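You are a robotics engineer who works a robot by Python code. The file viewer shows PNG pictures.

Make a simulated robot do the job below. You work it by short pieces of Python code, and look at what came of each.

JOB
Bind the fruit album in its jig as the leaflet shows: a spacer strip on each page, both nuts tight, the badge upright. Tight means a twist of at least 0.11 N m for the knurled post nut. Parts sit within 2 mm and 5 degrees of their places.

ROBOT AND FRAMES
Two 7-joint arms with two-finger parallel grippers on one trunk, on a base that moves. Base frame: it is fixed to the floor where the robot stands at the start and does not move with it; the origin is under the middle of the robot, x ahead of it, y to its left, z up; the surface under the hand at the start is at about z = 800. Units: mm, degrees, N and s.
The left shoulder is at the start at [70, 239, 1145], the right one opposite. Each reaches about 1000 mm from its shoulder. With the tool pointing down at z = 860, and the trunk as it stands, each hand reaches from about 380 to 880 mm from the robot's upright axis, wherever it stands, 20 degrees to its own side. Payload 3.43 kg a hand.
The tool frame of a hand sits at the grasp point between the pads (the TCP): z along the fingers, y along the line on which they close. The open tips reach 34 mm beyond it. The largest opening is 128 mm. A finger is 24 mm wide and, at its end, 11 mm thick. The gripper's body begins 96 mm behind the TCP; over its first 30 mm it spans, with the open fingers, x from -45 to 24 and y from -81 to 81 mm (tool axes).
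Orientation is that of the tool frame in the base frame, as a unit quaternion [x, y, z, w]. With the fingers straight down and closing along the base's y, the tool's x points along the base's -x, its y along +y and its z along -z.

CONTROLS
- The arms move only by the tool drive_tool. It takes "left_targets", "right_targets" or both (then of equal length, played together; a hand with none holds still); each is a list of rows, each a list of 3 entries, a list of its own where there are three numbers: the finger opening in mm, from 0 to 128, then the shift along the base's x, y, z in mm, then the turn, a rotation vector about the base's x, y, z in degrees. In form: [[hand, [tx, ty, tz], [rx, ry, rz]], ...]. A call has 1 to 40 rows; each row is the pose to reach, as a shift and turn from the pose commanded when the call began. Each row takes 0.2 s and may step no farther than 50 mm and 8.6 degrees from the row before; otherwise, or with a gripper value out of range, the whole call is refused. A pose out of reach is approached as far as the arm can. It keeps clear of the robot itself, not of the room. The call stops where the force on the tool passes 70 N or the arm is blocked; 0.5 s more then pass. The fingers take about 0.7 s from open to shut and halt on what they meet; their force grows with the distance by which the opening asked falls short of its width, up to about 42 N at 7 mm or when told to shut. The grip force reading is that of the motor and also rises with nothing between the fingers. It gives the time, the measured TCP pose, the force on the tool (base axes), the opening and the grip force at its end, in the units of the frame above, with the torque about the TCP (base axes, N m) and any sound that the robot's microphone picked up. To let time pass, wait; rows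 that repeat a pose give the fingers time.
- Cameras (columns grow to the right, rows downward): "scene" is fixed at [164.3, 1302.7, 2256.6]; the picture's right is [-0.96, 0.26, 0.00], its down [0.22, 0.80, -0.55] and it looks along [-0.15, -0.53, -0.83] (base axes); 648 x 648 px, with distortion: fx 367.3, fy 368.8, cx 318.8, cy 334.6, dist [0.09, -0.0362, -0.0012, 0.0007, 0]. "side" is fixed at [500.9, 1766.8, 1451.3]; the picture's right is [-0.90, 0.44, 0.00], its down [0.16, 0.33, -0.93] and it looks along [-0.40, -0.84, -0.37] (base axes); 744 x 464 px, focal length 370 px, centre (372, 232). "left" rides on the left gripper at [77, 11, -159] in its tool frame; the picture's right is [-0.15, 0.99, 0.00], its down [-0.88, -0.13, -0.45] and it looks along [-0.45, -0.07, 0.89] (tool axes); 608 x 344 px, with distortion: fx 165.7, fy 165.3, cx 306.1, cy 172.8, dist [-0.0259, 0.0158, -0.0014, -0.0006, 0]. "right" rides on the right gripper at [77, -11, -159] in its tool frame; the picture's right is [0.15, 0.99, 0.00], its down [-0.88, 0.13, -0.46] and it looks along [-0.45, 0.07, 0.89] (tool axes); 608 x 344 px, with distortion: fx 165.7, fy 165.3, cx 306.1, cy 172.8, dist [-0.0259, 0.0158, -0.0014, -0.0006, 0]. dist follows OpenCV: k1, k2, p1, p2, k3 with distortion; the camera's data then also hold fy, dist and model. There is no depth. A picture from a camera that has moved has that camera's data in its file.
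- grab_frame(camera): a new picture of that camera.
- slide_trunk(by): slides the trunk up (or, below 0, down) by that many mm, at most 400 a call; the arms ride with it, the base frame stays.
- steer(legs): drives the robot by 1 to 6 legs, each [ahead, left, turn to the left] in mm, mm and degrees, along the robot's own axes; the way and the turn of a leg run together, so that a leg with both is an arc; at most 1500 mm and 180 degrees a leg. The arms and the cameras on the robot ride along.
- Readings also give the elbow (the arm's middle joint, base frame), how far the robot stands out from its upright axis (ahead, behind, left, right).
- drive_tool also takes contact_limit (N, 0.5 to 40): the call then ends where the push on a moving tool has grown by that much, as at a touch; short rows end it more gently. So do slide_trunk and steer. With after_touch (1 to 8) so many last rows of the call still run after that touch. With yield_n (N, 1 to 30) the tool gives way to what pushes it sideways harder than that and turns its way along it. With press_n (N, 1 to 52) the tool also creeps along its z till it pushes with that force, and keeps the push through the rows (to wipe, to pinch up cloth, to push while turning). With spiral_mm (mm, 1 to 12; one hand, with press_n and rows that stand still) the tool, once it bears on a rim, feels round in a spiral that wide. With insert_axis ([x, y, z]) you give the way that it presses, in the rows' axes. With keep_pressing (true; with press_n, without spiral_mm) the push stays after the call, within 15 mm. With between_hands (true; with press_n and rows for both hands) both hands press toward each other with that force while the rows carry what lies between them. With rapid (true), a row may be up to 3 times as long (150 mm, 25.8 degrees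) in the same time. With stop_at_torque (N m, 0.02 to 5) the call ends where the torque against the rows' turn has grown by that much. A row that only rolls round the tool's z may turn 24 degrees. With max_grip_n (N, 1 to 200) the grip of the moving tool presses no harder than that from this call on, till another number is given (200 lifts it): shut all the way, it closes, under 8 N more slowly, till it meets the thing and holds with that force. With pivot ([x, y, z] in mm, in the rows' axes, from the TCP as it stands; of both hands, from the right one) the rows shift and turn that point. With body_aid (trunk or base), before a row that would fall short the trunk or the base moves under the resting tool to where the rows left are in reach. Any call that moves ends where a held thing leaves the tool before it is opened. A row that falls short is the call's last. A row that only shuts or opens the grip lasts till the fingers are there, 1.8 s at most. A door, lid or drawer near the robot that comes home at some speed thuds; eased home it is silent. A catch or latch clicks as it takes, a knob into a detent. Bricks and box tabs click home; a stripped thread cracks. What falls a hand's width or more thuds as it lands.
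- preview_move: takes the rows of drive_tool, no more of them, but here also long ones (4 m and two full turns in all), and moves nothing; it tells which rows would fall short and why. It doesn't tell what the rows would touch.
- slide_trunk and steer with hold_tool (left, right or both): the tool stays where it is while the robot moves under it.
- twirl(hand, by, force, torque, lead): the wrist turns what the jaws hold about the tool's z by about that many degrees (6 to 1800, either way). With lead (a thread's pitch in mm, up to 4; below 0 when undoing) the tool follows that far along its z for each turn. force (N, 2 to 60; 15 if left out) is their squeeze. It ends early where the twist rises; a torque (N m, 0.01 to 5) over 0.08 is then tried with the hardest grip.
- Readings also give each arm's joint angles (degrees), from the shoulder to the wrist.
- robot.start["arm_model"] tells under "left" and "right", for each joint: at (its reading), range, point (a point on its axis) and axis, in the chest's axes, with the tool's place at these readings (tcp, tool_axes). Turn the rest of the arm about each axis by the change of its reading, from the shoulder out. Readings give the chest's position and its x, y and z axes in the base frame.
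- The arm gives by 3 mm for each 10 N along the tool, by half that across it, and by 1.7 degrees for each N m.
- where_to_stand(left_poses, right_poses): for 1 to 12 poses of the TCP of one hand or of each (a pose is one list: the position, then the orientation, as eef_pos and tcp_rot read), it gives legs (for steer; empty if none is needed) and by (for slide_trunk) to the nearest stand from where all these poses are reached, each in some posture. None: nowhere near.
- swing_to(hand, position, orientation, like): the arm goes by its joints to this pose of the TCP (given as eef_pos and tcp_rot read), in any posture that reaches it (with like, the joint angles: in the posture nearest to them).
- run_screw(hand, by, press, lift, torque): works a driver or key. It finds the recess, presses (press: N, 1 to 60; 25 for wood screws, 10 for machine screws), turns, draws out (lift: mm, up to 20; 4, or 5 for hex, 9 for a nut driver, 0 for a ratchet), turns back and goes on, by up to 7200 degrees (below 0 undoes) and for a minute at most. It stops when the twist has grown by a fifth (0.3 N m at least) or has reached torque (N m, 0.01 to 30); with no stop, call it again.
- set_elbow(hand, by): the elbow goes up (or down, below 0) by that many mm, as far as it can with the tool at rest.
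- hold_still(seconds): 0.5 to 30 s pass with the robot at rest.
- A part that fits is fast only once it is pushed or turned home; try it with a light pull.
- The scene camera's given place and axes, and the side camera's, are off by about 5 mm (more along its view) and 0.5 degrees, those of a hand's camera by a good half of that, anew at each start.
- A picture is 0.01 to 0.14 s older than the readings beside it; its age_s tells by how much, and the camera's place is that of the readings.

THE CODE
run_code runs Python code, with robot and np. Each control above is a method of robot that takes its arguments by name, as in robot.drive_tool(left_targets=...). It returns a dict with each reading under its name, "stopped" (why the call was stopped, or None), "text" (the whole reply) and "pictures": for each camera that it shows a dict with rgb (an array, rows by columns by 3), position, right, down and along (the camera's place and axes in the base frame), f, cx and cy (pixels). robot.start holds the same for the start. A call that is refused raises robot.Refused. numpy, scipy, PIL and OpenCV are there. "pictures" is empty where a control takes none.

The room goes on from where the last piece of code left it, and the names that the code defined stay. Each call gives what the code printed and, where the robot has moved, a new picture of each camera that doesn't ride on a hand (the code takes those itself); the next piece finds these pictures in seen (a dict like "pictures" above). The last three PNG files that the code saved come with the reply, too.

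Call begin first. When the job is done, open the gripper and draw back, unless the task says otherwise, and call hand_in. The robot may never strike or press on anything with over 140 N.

Request:
begin()

```text
The code runs in /workdir/runs/start0.
time_s: 0.0
left_eef_pos: [672.2, 251.6, 1119.3]
left_tcp_rot: [-0.001, 1.0, 0.001, 0.0]
left_force: [-0.5, 0.5, -0.2]
left_torque: [0.0, -0.01, 0.01]
left_grip_width: 128.0
left_gripper_force: 0.1
left_joint angles: [102.0, 34.7, -76.2, 79.4, -83.8, 111.8, -132.9]
left_elbow: [428.8, 458.1, 1228.1]
right_eef_pos: [561.8, -247.2, 1126.1]
right_tcp_rot: [0.0, 1.0, -0.001, -0.001]
right_force: [0.2, 0.8, -0.7]
right_torque: [0.03, -0.01, -0.04]
right_grip_width: 128.1
right_gripper_force: 0.0
right_joint angles: [99.8, 42.5, -68.6, 102.8, -75.7, 115.2, -115.1]
right_elbow: [401.1, -506.3, 1213.5]
trunk travel left (down, up): [-625.0, 315.0]
robot x, y, heading: [-0.2, -1.5, -0.3]
stands out: [729.0, 299.0, 539.0, 589.0]
chest position: [5.1, 0.1, 1145.5]
chest axes: [[1.0, 0.0, -0.0045], [0.0, 1.0, 0.0001], [0.0045, -0.0001, 1.0]]
at 0 s; pictures: scene, side
```

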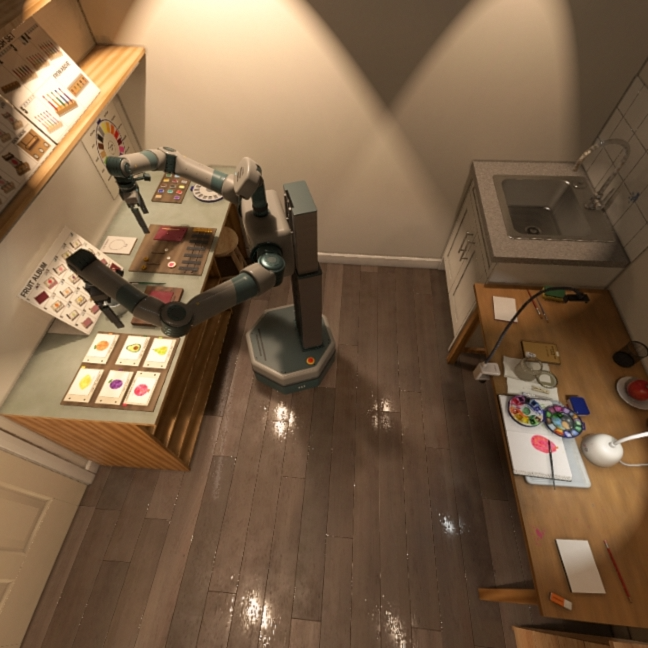

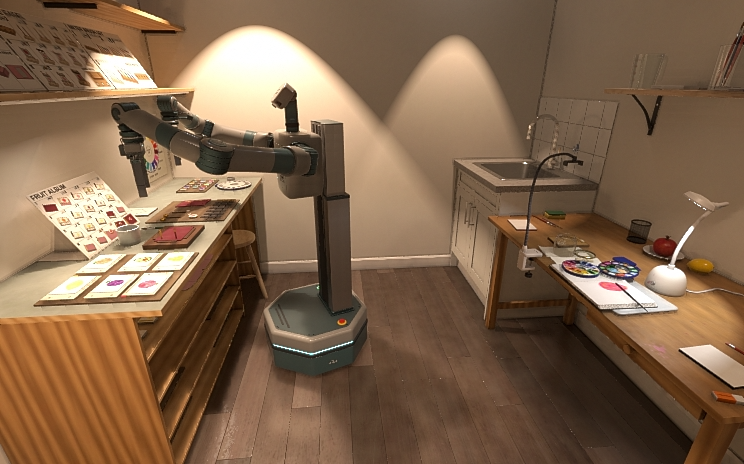

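```python
from PIL import Image
import cv2
print(robot.start.keys())
def save(p,name,s=2):
    im=Image.fromarray(p['rgb']); im=im.resize((im.width*s,im.height*s),Image.LANCZOS); im.save(name)
for c in ['left','right']:
    r=robot.grab_frame(camera=c)
    print(r.keys())
    p=r['pictures'][c]
    print({k:v for k,v in p.items() if k!='rgb'})
    save(p,c+'.png')
print(robot.start['arm_model'])
```

```text
dict_keys(['stopped', 'text', 'time_s', 'left_eef_pos', 'left_tcp_rot', 'left_force', 'left_torque', 'left_grip_width', 'left_gripper_force', 'left_joint angles', 'left_elbow', 'right_eef_pos', 'right_tcp_rot', 'right_force', 'right_torque', 'right_grip_width', 'right_gripper_force', 'right_joint angles', 'right_elbow', 'trunk travel left (down, up)', 'robot x, y, heading', 'stands out', 'chest position', 'chest axes', 'pictures', 'arm_model'])
dict_keys(['stopped', 'text', 'taken', 'pictures'])
{'position': array([ 594.8,  260.5, 1278.4]), 'right': array([ 1.438e-01,  9.896e-01, -4.000e-04]), 'down': array([ 0.8804, -0.1278,  0.4568]), 'along': array([ 0.452 , -0.066 , -0.8895]), 'f': 165.7, 'cx': 306.1, 'cy': 172.8, 'fy': 165.3, 'dist': array([-0.0259,  0.0158, -0.0014, -0.0006,  0.    ]), 'model': 'radial', 'age_s': 0.035}
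dict_keys(['stopped', 'text', 'taken', 'pictures'])
{'position': array([ 484.5, -258.6, 1286.5]), 'right': array([-1.466e-01,  9.892e-01,  6.000e-04]), 'down': array([0.881 , 0.1303, 0.4547]), 'along': array([ 0.4497,  0.0672, -0.8907]), 'f': 165.7, 'cx': 306.1, 'cy': 172.8, 'fy': 165.3, 'dist': array([-0.0259,  0.0158, -0.0014, -0.0006,  0.    ]), 'model': 'radial', 'age_s': 0.049}
{'left': {'at': [101.97, 34.72, -76.16, 79.39, -83.78, 111.84, -132.89], 'range': [[-66.0, 170.0], [-23.0, 147.0], [-147.0, 147.0], [2.0, 144.0], [-164.0, 164.0], [-115.0, 115.0], [-172.0, 172.0]], 'point': [[64.8, 163.4, 0.6], [64.8, 239.6, 0.6], [168.0, 312.8, 23.0], [424.9, 457.6, 86.6], [515.5, 407.4, 130.7], [659.6, 251.9, 217.0], [660.1, 251.9, 162.0]], 'axis': [[0.0, -1.0, 0.0001], [-0.2118, 0.0001, 0.9773], [-0.8033, -0.5696, -0.174], [0.3388, -0.1968, -0.92], [-0.6294, 0.6795, -0.3771], [0.7319, 0.6814, 0.0061], [-0.0082, -0.0001, 1.0]], 'slides': [False, False, False, False, False, False, False], 'tcp': [661.5, 251.9, -19.0], 'tool_axes': [[-1.0, -0.0011, -0.0082], [-0.0011, 1.0, 0.0001], [0.0082, 0.0001, -1.0]]}, 'right': {'at': [99.81, 42.48, -68.61, 102.81, -75.74, 115.2, -115.12], 'range': [[-66.0, 170.0], [-23.0, 147.0], [-147.0, 147.0], [2.0, 144.0], [-164.0, 164.0], [-115.0, 115.0], [-172.0, 172.0]], 'point': [[64.8, -163.1, 0.7], [64.8, -239.3, 0.7], [158.1, -326.1, 17.3], [394.0, -506.2, 71.3], [462.1, -434.5, 124.9], [549.3, -246.9, 223.0], [549.7, -246.9, 168.0]], 'axis': [[0.0, -1.0, 0.0001], [0.1748, -0.0001, -0.9846], [0.7261, -0.6754, 0.129], [-0.4053, -0.2688, 0.8738], [0.3806, 0.8194, 0.4286], [-0.9054, 0.4245, -0.0075], [0.0081, -0.0003, -1.0]], 'slides': [False, False, False, False, False, False, False], 'tcp': [551.2, -247.0, -13.0], 'tool_axes': [[-1.0, -0.0001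, -0.0081], [-0.0001, 1.0, -0.0003], [0.0081, -0.0003, -1.0]]}}
at 0 s; pictures: left.png, right.png
```

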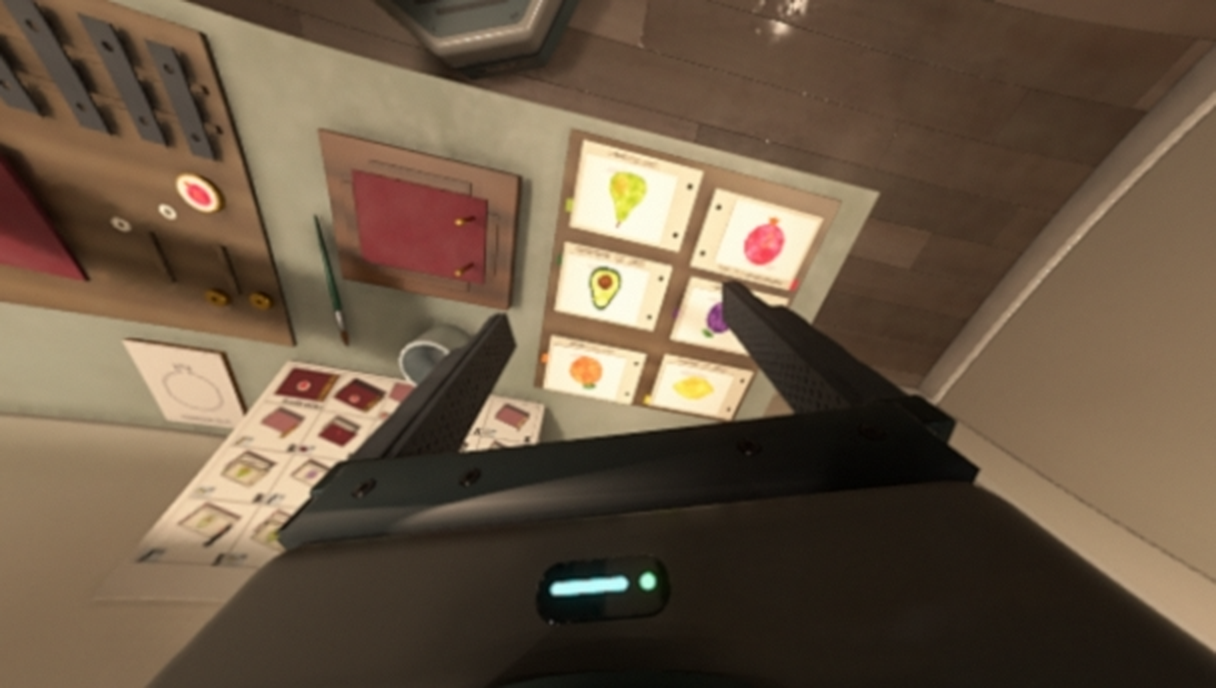

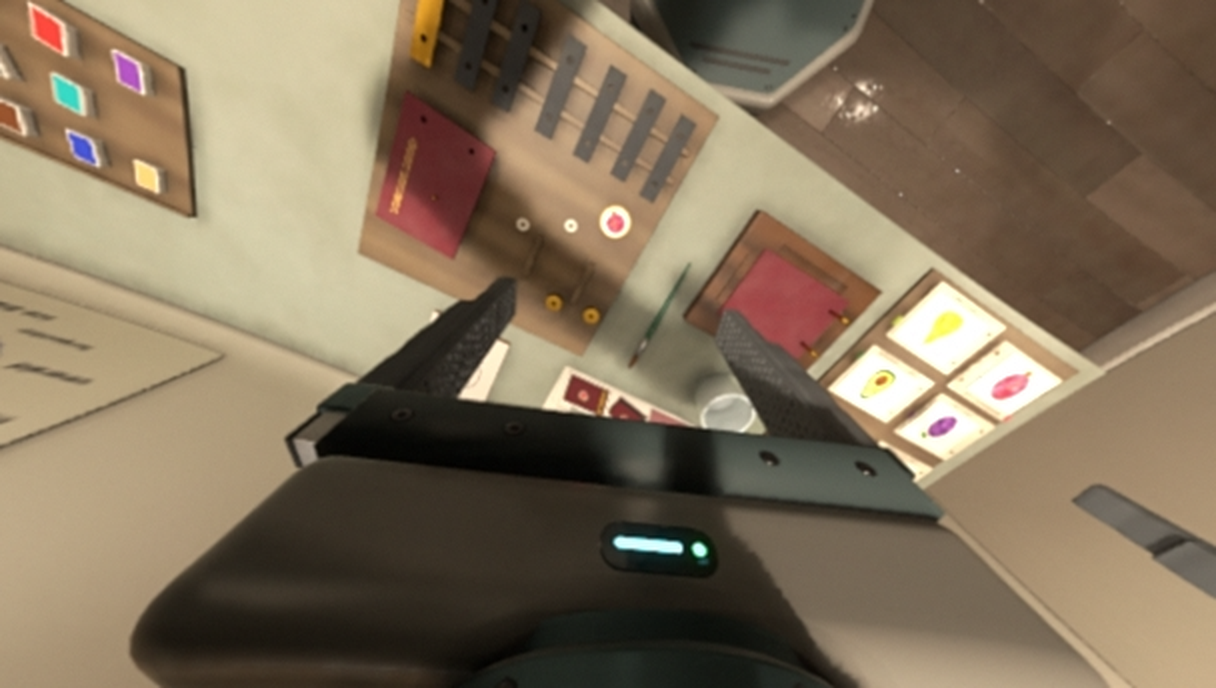

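```python
from scipy.spatial.transform import Rotation as Rot, Slerp
from PIL import ImageDraw
import time
ST={k:v for k,v in robot.start.items() if k not in('pictures','text','arm_model')}
def upd(r):
    for k,v in r.items():
        if k not in('pictures','text'): ST[k]=v
    return r
def grab(c):
    return robot.grab_frame(camera=c)['pictures'][c]
def KD(p):
    K=np.array([[p['f'],0,p['cx']],[0,p.get('fy',p['f']),p['cy']],[0,0,1.]])
    return K,np.array(p.get('dist',np.zeros(5)),float)
def Rc(p):
    R=np.array([p['right'],p['down'],p['along']],float)
    u,s,vt=np.linalg.svd(R); return u@vt
def proj(p,X):
    X=np.asarray(X,float); sh=X.shape[:-1]; X=X.reshape(-1,3)
    c=(X-p['position'])@Rc(p).T
    K,D=KD(p)
    z=np.where(c[:,2]>1,c[:,2],np.nan)
    x=c[:,0]/z;y=c[:,1]/z; r2=x*x+y*y
    k=1+D[0]*r2+D[1]*r2*r2+D[4]*r2**3
    xd=x*k+2*D[2]*x*y+D[3]*(r2+2*x*x); yd=y*k+D[2]*(r2+2*y*y)+2*D[3]*x*y
    uv=np.stack([K[0,0]*xd+K[0,2],K[1,1]*yd+K[1,2]],1)
    uv[~(r2<5.5)]=np.nan
    return uv.reshape(sh+(2,))
def ray(p,uv):
    K,D=KD(p)
    uv=np.asarray(uv,float).reshape(-1,1,2)
    n=cv2.undistortPointsIter(uv,K,D,None,None,(cv2.TERM_CRITERIA_COUNT|cv2.TERM_CRITERIA_EPS,100,1e-9)).reshape(-1,2)
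    d=np.c_[n,np.ones(len(n))]@Rc(p)
    return d/np.linalg.norm(d,axis=1,keepdims=True)
def onz(p,uv,z):
    d=ray(p,uv); t=(z-p['position'][2])/d[:,2]
    return p['position']+d*t[:,None]
def plane_img(p,O,U,V,w,h,s):
    # image col -> U, row -> V ; s px per mm; O top-left
    uu,vv=np.meshgrid((np.arange(int(w*s)))/s,(np.arange(int(h*s)))/s)
    X=np.asarray(O,float)+uu[...,None]*np.asarray(U,float)+vv[...,None]*np.asarray(V,float)
    uv=np.nan_to_num(proj(p,X),nan=-100).astype(np.float32)
    return cv2.remap(p['rgb'],uv[...,0],uv[...,1],cv2.INTER_CUBIC)
def ortho(p,x0,x1,y0,y1,z,s,name=None,grid=50):
    im=plane_img(p,[x1,y1,z],[0,-1,0],[-1,0,0],y1-y0,x1-x0,s)
    I=Image.fromarray(im); d=ImageDraw.Draw(I)
    if grid:
        for x in np.arange(np.ceil(x0/grid)*grid,x1+1,grid):
            d.text((2,(x1-x)*s-5),'%d'%x,fill=(0,255,255))
            for y in np.arange(np.ceil(y0/grid)*grid,y1+1,grid):
                cx,cy=(y1-y)*s,(x1-x)*s
                d.line([cx-3,cy,cx+3,cy],fill=(0,255,255)); d.line([cx,cy-3,cx,cy+3],fill=(0,255,255))
        for y in np.arange(np.ceil(y0/grid)*grid,y1+1,grid):
            d.text(((y1-y)*s-8,2),'%d'%y,fill=(0,255,255))
    if name: I.save(name)
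    return I
pl=grab('left');pr=grab('right')
ortho(pl,250,1000,-500,750,800,1.1,'ol.png');ortho(pr,250,1000,-700,550,800,1.1,'or.png')
Image.fromarray(robot.start['pictures']['side']['rgb'][140:340,0:280]).resize((1400,1000),Image.LANCZOS).save('s.png')
```

```text
at 0 s; pictures: ol.png, or.png, s.png
```

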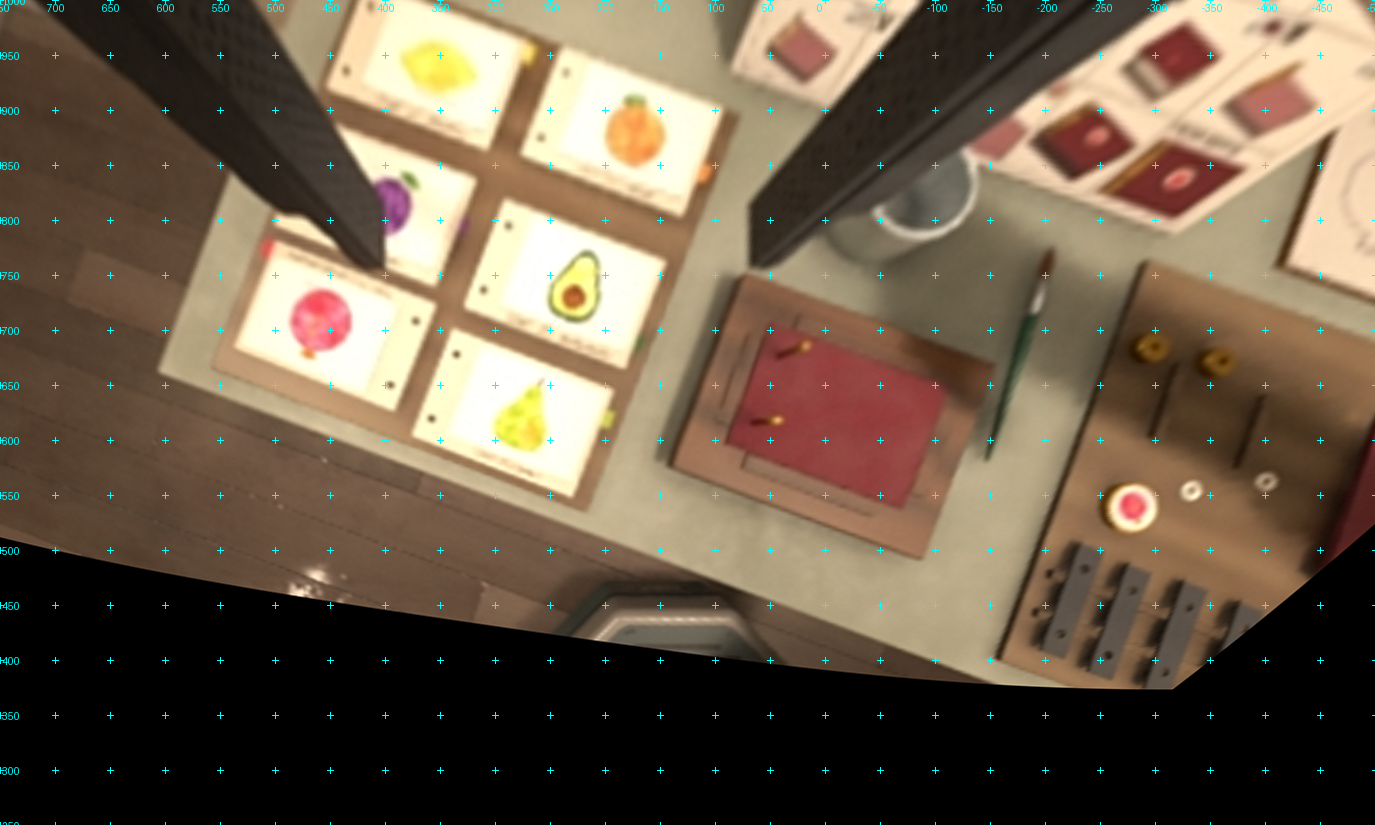

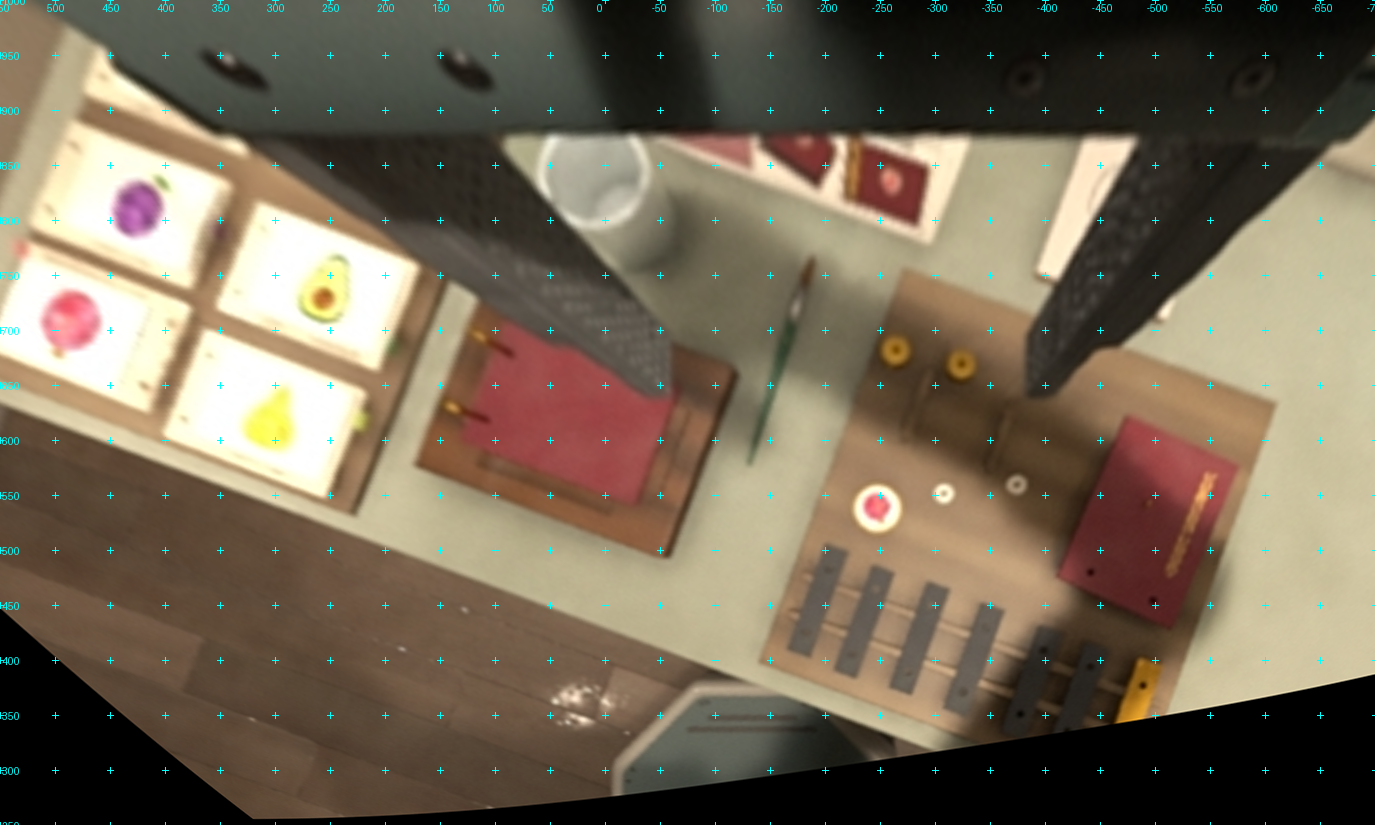

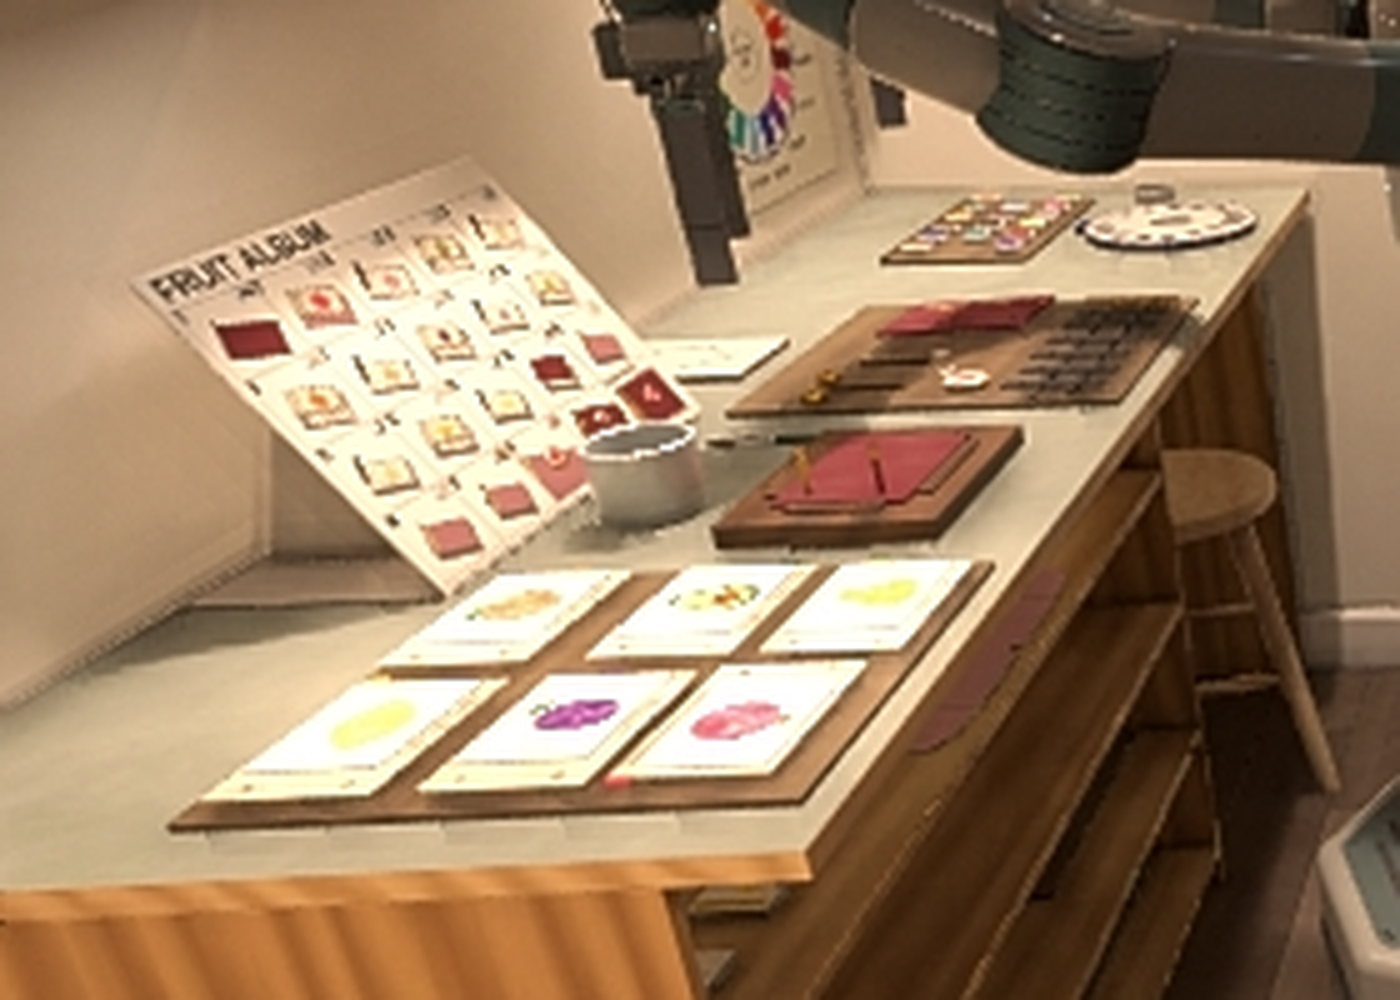

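```python
ps=robot.start['pictures']['scene'];pd=robot.start['pictures']['side']
def crop(p,x0,y0,x1,y1,s,name=None,grid=20):
    rgb=p['rgb'] if isinstance(p,dict) else p
    a=cv2.resize(np.ascontiguousarray(rgb[y0:y1,x0:x1]),None,fx=s,fy=s,interpolation=cv2.INTER_CUBIC)
    I=Image.fromarray(a); d=ImageDraw.Draw(I)
    if grid:
        for x in range(-(-x0//grid)*grid,x1,grid):
            X=(x-x0+.5)*s; d.line([X,0,X,6],fill=(0,255,255)); d.text((X+2,4),str(x),fill=(0,255,255))
        for y in range(-(-y0//grid)*grid,y1,grid):
            Y=(y-y0+.5)*s; d.line([0,Y,6,Y],fill=(0,255,255)); d.text((8,Y-5),str(y),fill=(0,255,255))
    if name: I.save(name)
    return I
def tri(obs):
    A=np.zeros((3,3));b=np.zeros(3)
    for p,uv in obs:
        d=ray(p,uv)[0]; M=np.eye(3)-np.outer(d,d); A+=M;b+=M@p['position']
    X=np.linalg.solve(A,b)
    return X,[np.round(proj(p,X)-np.array(uv),1) for p,uv in obs]
crop(ps,0,30,260,430,3,'a.png');crop(pd,0,60,280,340,4,'b.png')
print('leaf TL',tri([(ps,(20,294)),(pd,(26,196))]))
print('leaf TR',tri([(ps,(66,227)),(pd,(93.5,171))]))
print('leaf BL',tri([(ps,(89,335)),(pd,(89,259)),(pl,(272,202))]))
print('leaf BR',tri([(pr,(283,183)),(pd,(140,222.5)),(pl,(145,181))]))
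print('shelf end',tri([(ps,(146,50)),(pd,(194,90))]))
print('bench corner',tri([(ps,(155,425)),(pd,(161,311)),(pl,(439.5,95.5)),(pr,(551,185))]))
print('tray corner',tri([(pl,(101.5,16.5)),(pr,(358.5,58.5))]))
print('tray corner',tri([(pl,(146,172)),(pr,(291,177))]))
print('jig corner',tri([(pl,(159.5,64.5)),(pr,(379,105))]))
print('jig corner',tri([(pl,(259,87.5)),(pr,(439.5,146))]))
```

```text
leaf TL (array([1066.09926968,   40.69252413, 1071.77703495]), [array([-1.5,  0. ]), array([1.6, 0.4])])
leaf TR (array([ 920.72592933, -322.2053205 , 1079.71915214]), [array([-0.4, -0. ]), array([0.4, 0.1])])
leaf BL (array([932.14376995,  93.60296418, 809.59757594]), [array([ 0.2, -1. ]), array([0.1, 0.7]), array([0.9, 0.4])])
leaf BR (array([ 782.47270751, -294.91363865,  812.73685655]), [array([-0.8,  2.4]), array([1.1, 0.1]), array([ 0.9, -1.2])])
shelf end (array([  416.44262928, -1149.16103592,  1418.24634563]), [array([-0.2, -0.1]), array([0.2, 0.1])])
bench corner (array([661.41168871, 610.31736588, 798.6412916 ]), [array([ 0.1, -1. ]), array([1.1, 1.2]), array([ 1.1, -0.3]), array([-0.4,  1.2])])
tray corner (array([ 404.15811165, -144.44223943,  812.46939346]), [array([-1.1, -1.8]), array([-0.5,  1.1])])
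tray corner (array([ 749.68964626, -269.94453491,  816.53719622]), [array([ 0.1, -1.6]), array([-0.4,  1.5])])
jig corner (array([495.935357  , -66.37365431, 826.62358151]), [array([-0.4, -1.3]), array([-0.5,  0.9])])
jig corner (array([575.11307677, 147.46081913, 826.34529139]), [array([-0. , -0.7]), array([-0.4,  0.5])])
at 0 s; pictures: a.png, b.png
```

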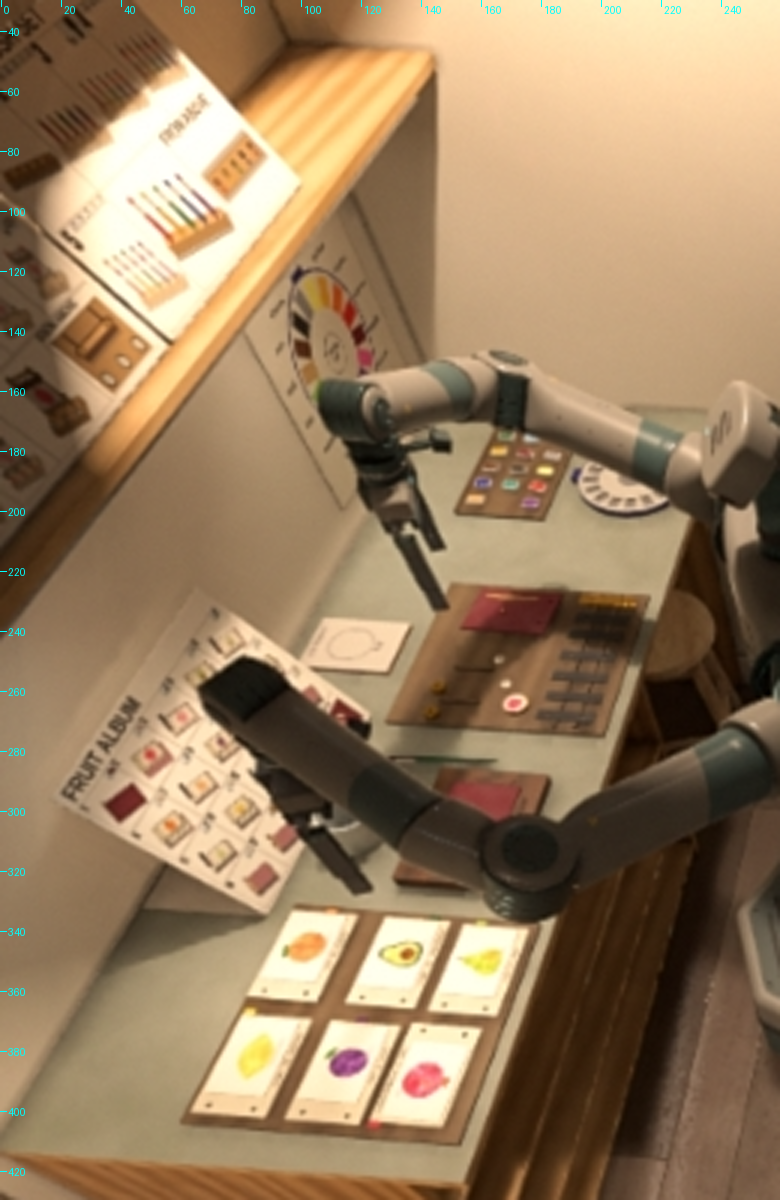

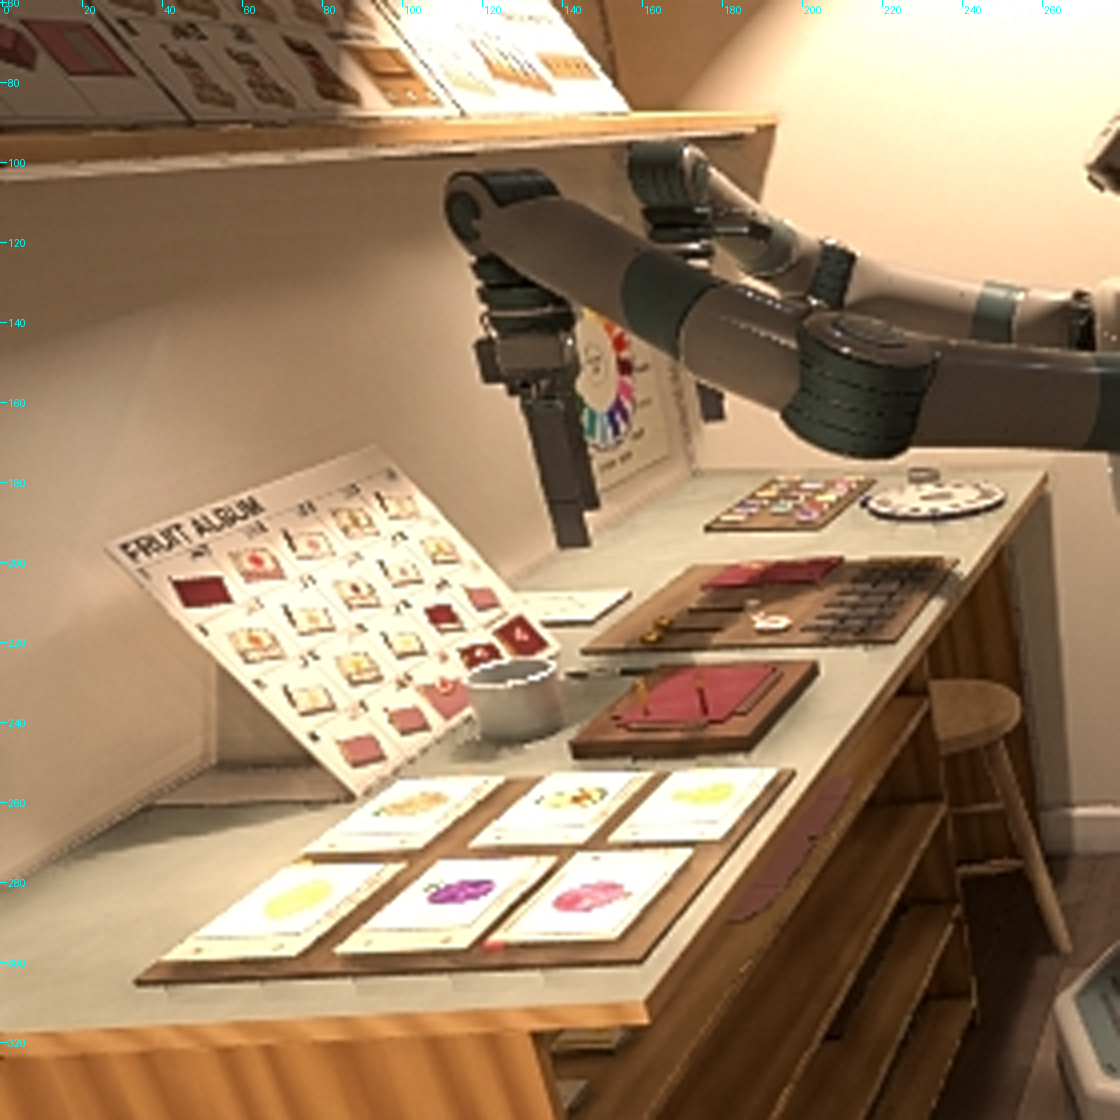

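```python
r=upd(robot.steer(legs=[[0,0,-20.3],[0,230,0],[35,0,0]]))
print(r['text'])
```

```text
time_s: 4.1
left_eef_pos: [828.9, 208.0, 1119.3]
left_tcp_rot: [0.176, 0.984, 0.0, 0.001]
left_force: [0.0, 0.4, -0.2]
left_torque: [0.0, 0.02, -0.05]
left_grip_width: 128.0
left_gripper_force: 0.0
left_joint angles: [102.0, 34.7, -76.1, 79.4, -83.7, 111.9, -132.8]
left_elbow: [673.4, 485.4, 1231.7]
right_eef_pos: [552.9, -220.6, 1126.1]
right_tcp_rot: [0.177, 0.984, 0.0, 0.0]
right_force: [0.6, 0.1, 0.5]
right_torque: [-0.04, 0.0, -0.04]
right_grip_width: 128.1
right_gripper_force: 0.1
right_joint angles: [99.8, 42.5, -68.6, 102.8, -75.7, 115.2, -115.1]
right_elbow: [311.7, -407.6, 1212.5]
trunk travel left (down, up): [-625.0, 315.0]
robot x, y, heading: [114.6, 209.0, -20.6]
stands out: [728.0, 299.0, 539.0, 589.0]
chest position: [117.0, 204.2, 1144.2]
chest axes: [[0.9373, -0.3485, -0.0038], [0.3486, 0.9373, 0.0001], [0.0035, -0.0014, 1.0]]
at 4 s; pictures: scene, side
```

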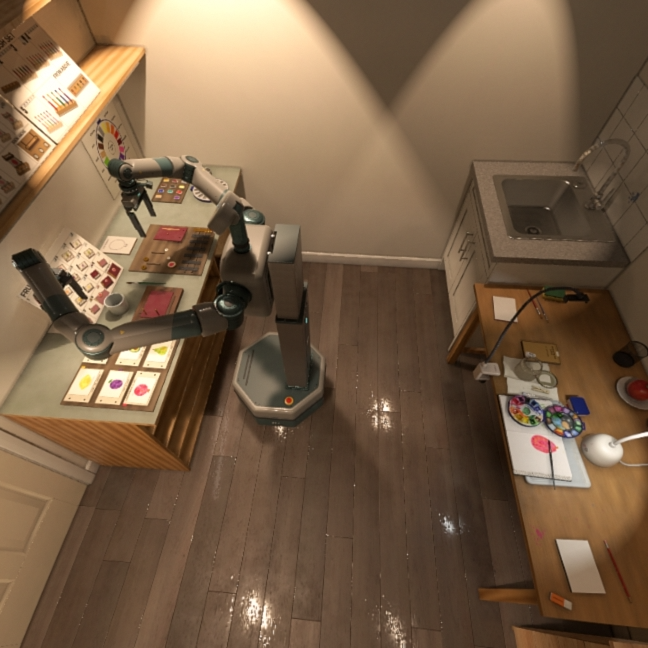

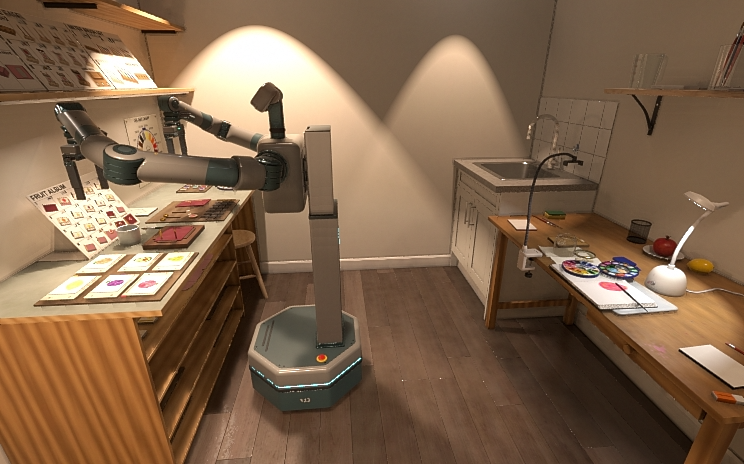

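```python
ANG=-20.6
RW=Rot.from_euler('z',ANG,degrees=True); RWm=RW.as_matrix()
def w2b(X): return np.asarray(X,float)@RWm.T
def b2w(X): return np.asarray(X,float)@RWm
def toW(p):
    q=dict(p)
    for k in('position','right','down','along'): q[k]=b2w(p[k])
    return q
def gw(c): 
    p=toW(grab(c)); 
    if c in('left','right'): p['tcp'],p['R']=pose(c); p['hand']=c; p['grip']=ST[c+'_grip_width']
    return p
def pose(h):
    return b2w(ST[h+'_eef_pos']), RW.inv()*Rot.from_quat(ST[h+'_tcp_rot'])
RD=Rot.from_quat([0,1,0,0])
def ori(yaw=0,pitch=0,roll=0):
    # pitch>0: fingers point ahead (+u before yaw)
    return Rot.from_euler('z',yaw,degrees=True)*Rot.from_euler('y',-pitch,degrees=True)*Rot.from_euler('x',roll,degrees=True)*RD
GR={'left':128,'right':128}
def mkrows(h,wps,step=40,astep=7):
    p0,R0=pose(h); rows=[]; pp,Rp,gp=p0,R0,GR[h]
    for (p,R,g) in wps:
        p=pp if p is None else np.asarray(p,float); R=Rp if R is None else R; g=gp if g is None else g
        dr=(R*Rp.inv()).as_rotvec()
        n=max(1,int(np.ceil(np.linalg.norm(p-pp)/step)),int(np.ceil(np.degrees(np.linalg.norm(dr))/astep)))
        for i in range(1,n+1):
            t=i/n; q=pp+(p-pp)*t; Rq=Rot.from_rotvec(dr*t)*Rp
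            rows.append([float(g),w2b(q-p0).tolist(),w2b(np.degrees((Rq*R0.inv()).as_rotvec())).tolist()])
        pp,Rp,gp=p,R,g
    return rows,gp
def show(h,r=None):
    p,R=pose(h); e=(R*RD.inv()).as_euler('ZYX',degrees=True)
    print(h,'t',ST['time_s'],'p',np.round(p,1),'ypr',np.round([e[0],-e[1],e[2]],1),'F',np.round(b2w(ST[h+'_force']),1),'T',np.round(b2w(ST[h+'_torque']),2),'g',ST[h+'_grip_width'],ST[h+'_gripper_force'],'J',np.round(ST[h+'_joint angles']).astype(int).tolist(),'STOP:'+str(r['stopped']) if r and r['stopped'] else '')
    if r:
        for l in r['text'].split('\n'):
            if not(l.startswith(('left_','right_','time_s','trunk travel','robot x','stands out','chest '))): print('   >',l)
def path(h,wps,step=40,astep=7,hold=0,quiet=False,**kw):
    rows,g=mkrows(h,wps,step,astep)
    rows+= [rows[-1]]*hold
    r=upd(robot.drive_tool(**{h+'_targets':rows},**kw)); GR[h]=g
    if not quiet or r['stopped']: show(h,r)
    return r
def move(h,p=None,R=None,g=None,**kw): return path(h,[(p,R,g)],**kw)
def prev(h,wps):
    rows,g=mkrows(h,wps); r=robot.preview_move(**{h+'_targets':rows}); print(r['text']); return r
np.set_printoptions(suppress=True,precision=2,linewidth=160)
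show('left');show('right')
prev('left',[([850,208,1054],ori(0,62),None)])
```

```text
left t 4.1 p [ 702.7  486.3 1119.3] ypr [0.3 0.1 0. ] F [-0.1  0.4 -0.2] T [-0.01  0.02 -0.05] g 128.0 0.0 J [102, 35, -76, 79, -84, 112, -133] 
right t 4.1 p [ 595.2  -12.  1126.1] ypr [ 0.2 -0.   0. ] F [0.5 0.3 0.5] T [-0.04 -0.01 -0.04] g 128.1 0.1 J [100, 42, -69, 103, -76, 115, -115] 
every row is in reach
at 4 s; pictures: scene, side
```

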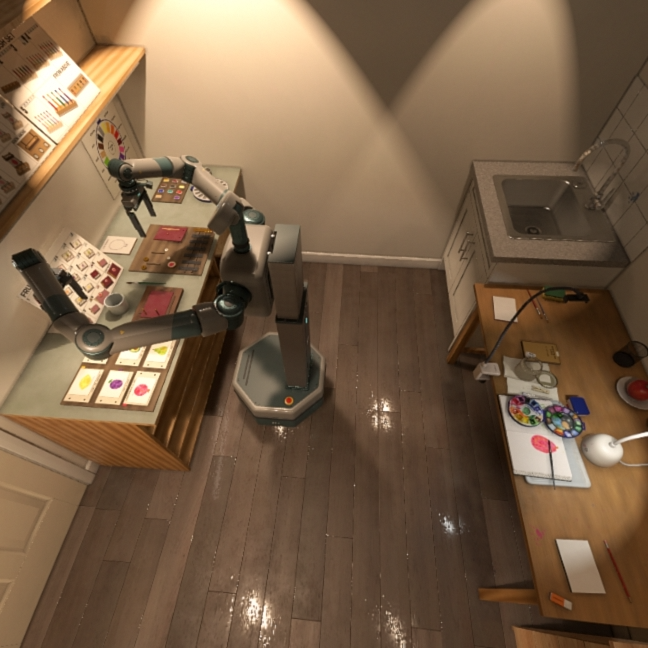

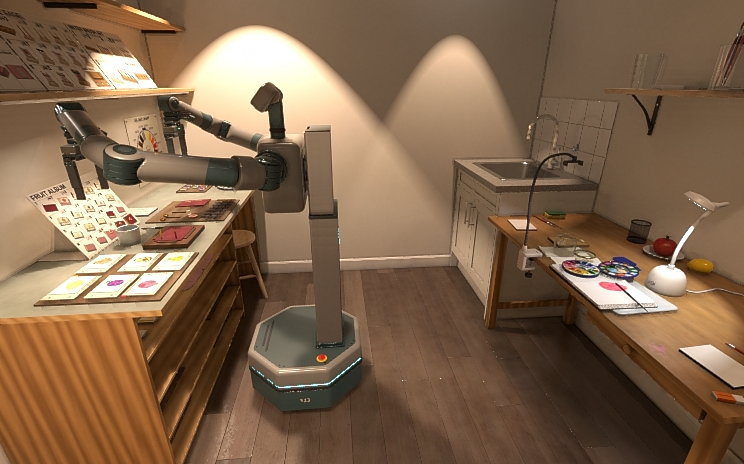

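```python
pL0=gw('left');pR0=gw('right')
move('left',[850,208,1054],ori(0,62))
p=gw('left'); L1=p
Image.fromarray(p['rgb'][::-1,::-1]).resize((1216,688),Image.LANCZOS).save('a.png')
LU=np.array([0,-1,0.]);LV=np.array([-0.465,0,-0.885]);LO=np.array([838,420,805])-LV*320
Image.fromarray(plane_img(p,LO,LU,LV,430,330,3)).save('b.png')
```

```text
left t 7.1 p [ 850.1  209.5 1053.4] ypr [ 0.1 61.8 -0.1] F [ 1.1 -0.9 -0.1] T [-0.02  0.02 -0.03] g 128.0 0.1 J [96, 12, -96, 89, -146, 76, -92] 
   > left joints allow a turn about the tool's z of: [110.0, -290.0]
at 7 s; pictures: scene, side, a.png, b.png
```

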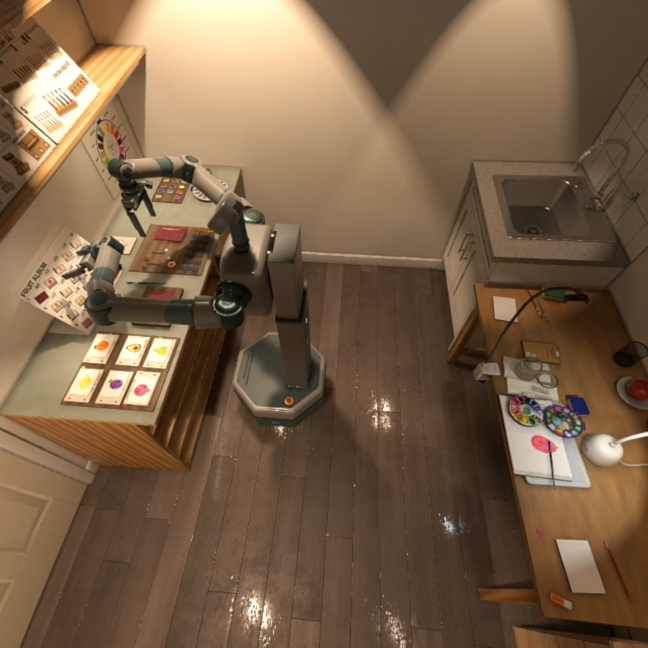

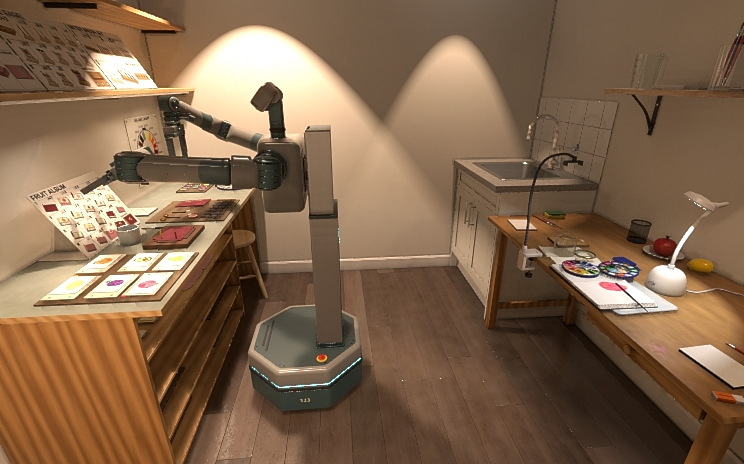

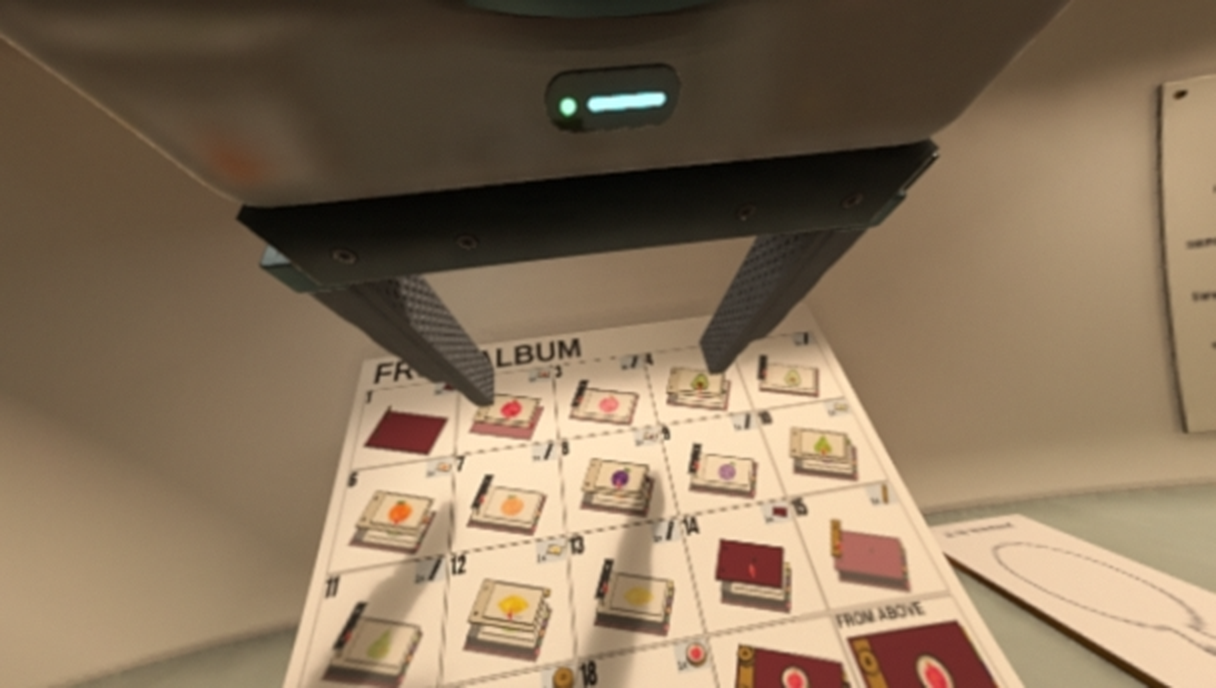

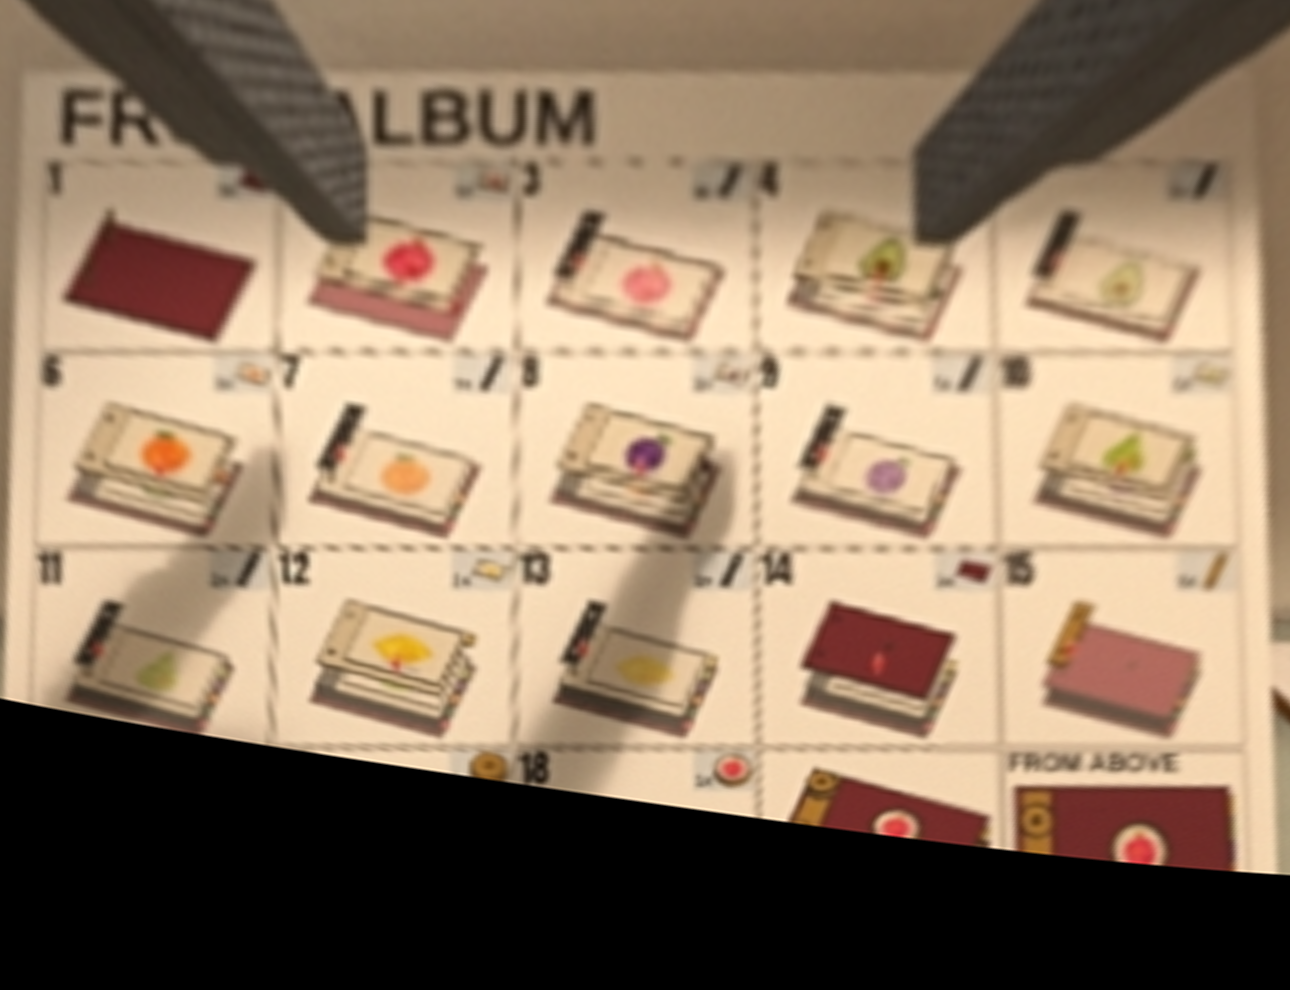

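```python
def gavg(c,n=4):
    ps_=[gw(c) for i in range(n)]
    p=ps_[0]; p['rgb']=np.mean([q['rgb'].astype(float) for q in ps_],0).round().astype(np.uint8); return p
R=ori(0,55); zt=R.apply([0,0,1])
move('left',np.array([868,340,925])-34*zt,R)
L2=gavg('left')
move('left',np.array([868,130,925])-34*zt,R)
L3=gavg('left')
Image.fromarray(plane_img(L2,LO+LV*170,LU,LV,260,160,5)).save('a.png')
Image.fromarray(plane_img(L3,LO+LV*170+LU*170,LU,LV,260,160,5)).save('b.png')
Image.fromarray(L3['rgb'][::-1,::-1]).resize((1216,688),Image.LANCZOS).save('c.png')
```

```text
left t 8.7 p [840.3 339.5 945.1] ypr [-0.1 55.1  0.3] F [0.2 0.7 0.4] T [0.   0.02 0.  ] g 128.0 0.0 J [90, 27, -99, 97, -148, 68, -94] 
   > left joints allow a turn about the tool's z of: [110.0, -300.0]
left t 10.5 p [840.1 129.6 944.8] ypr [ 0.1 55.   0.1] F [0.3 0.3 0.1] T [ 0.02 -0.   -0.01] g 128.0 0.1 J [89, 1, -98, 77, -146, 74, -91] 
   > left joints allow a turn about the tool's z of: [110.0, -280.0]
at 11 s; pictures: scene, side, a.png, b.png, c.png
```

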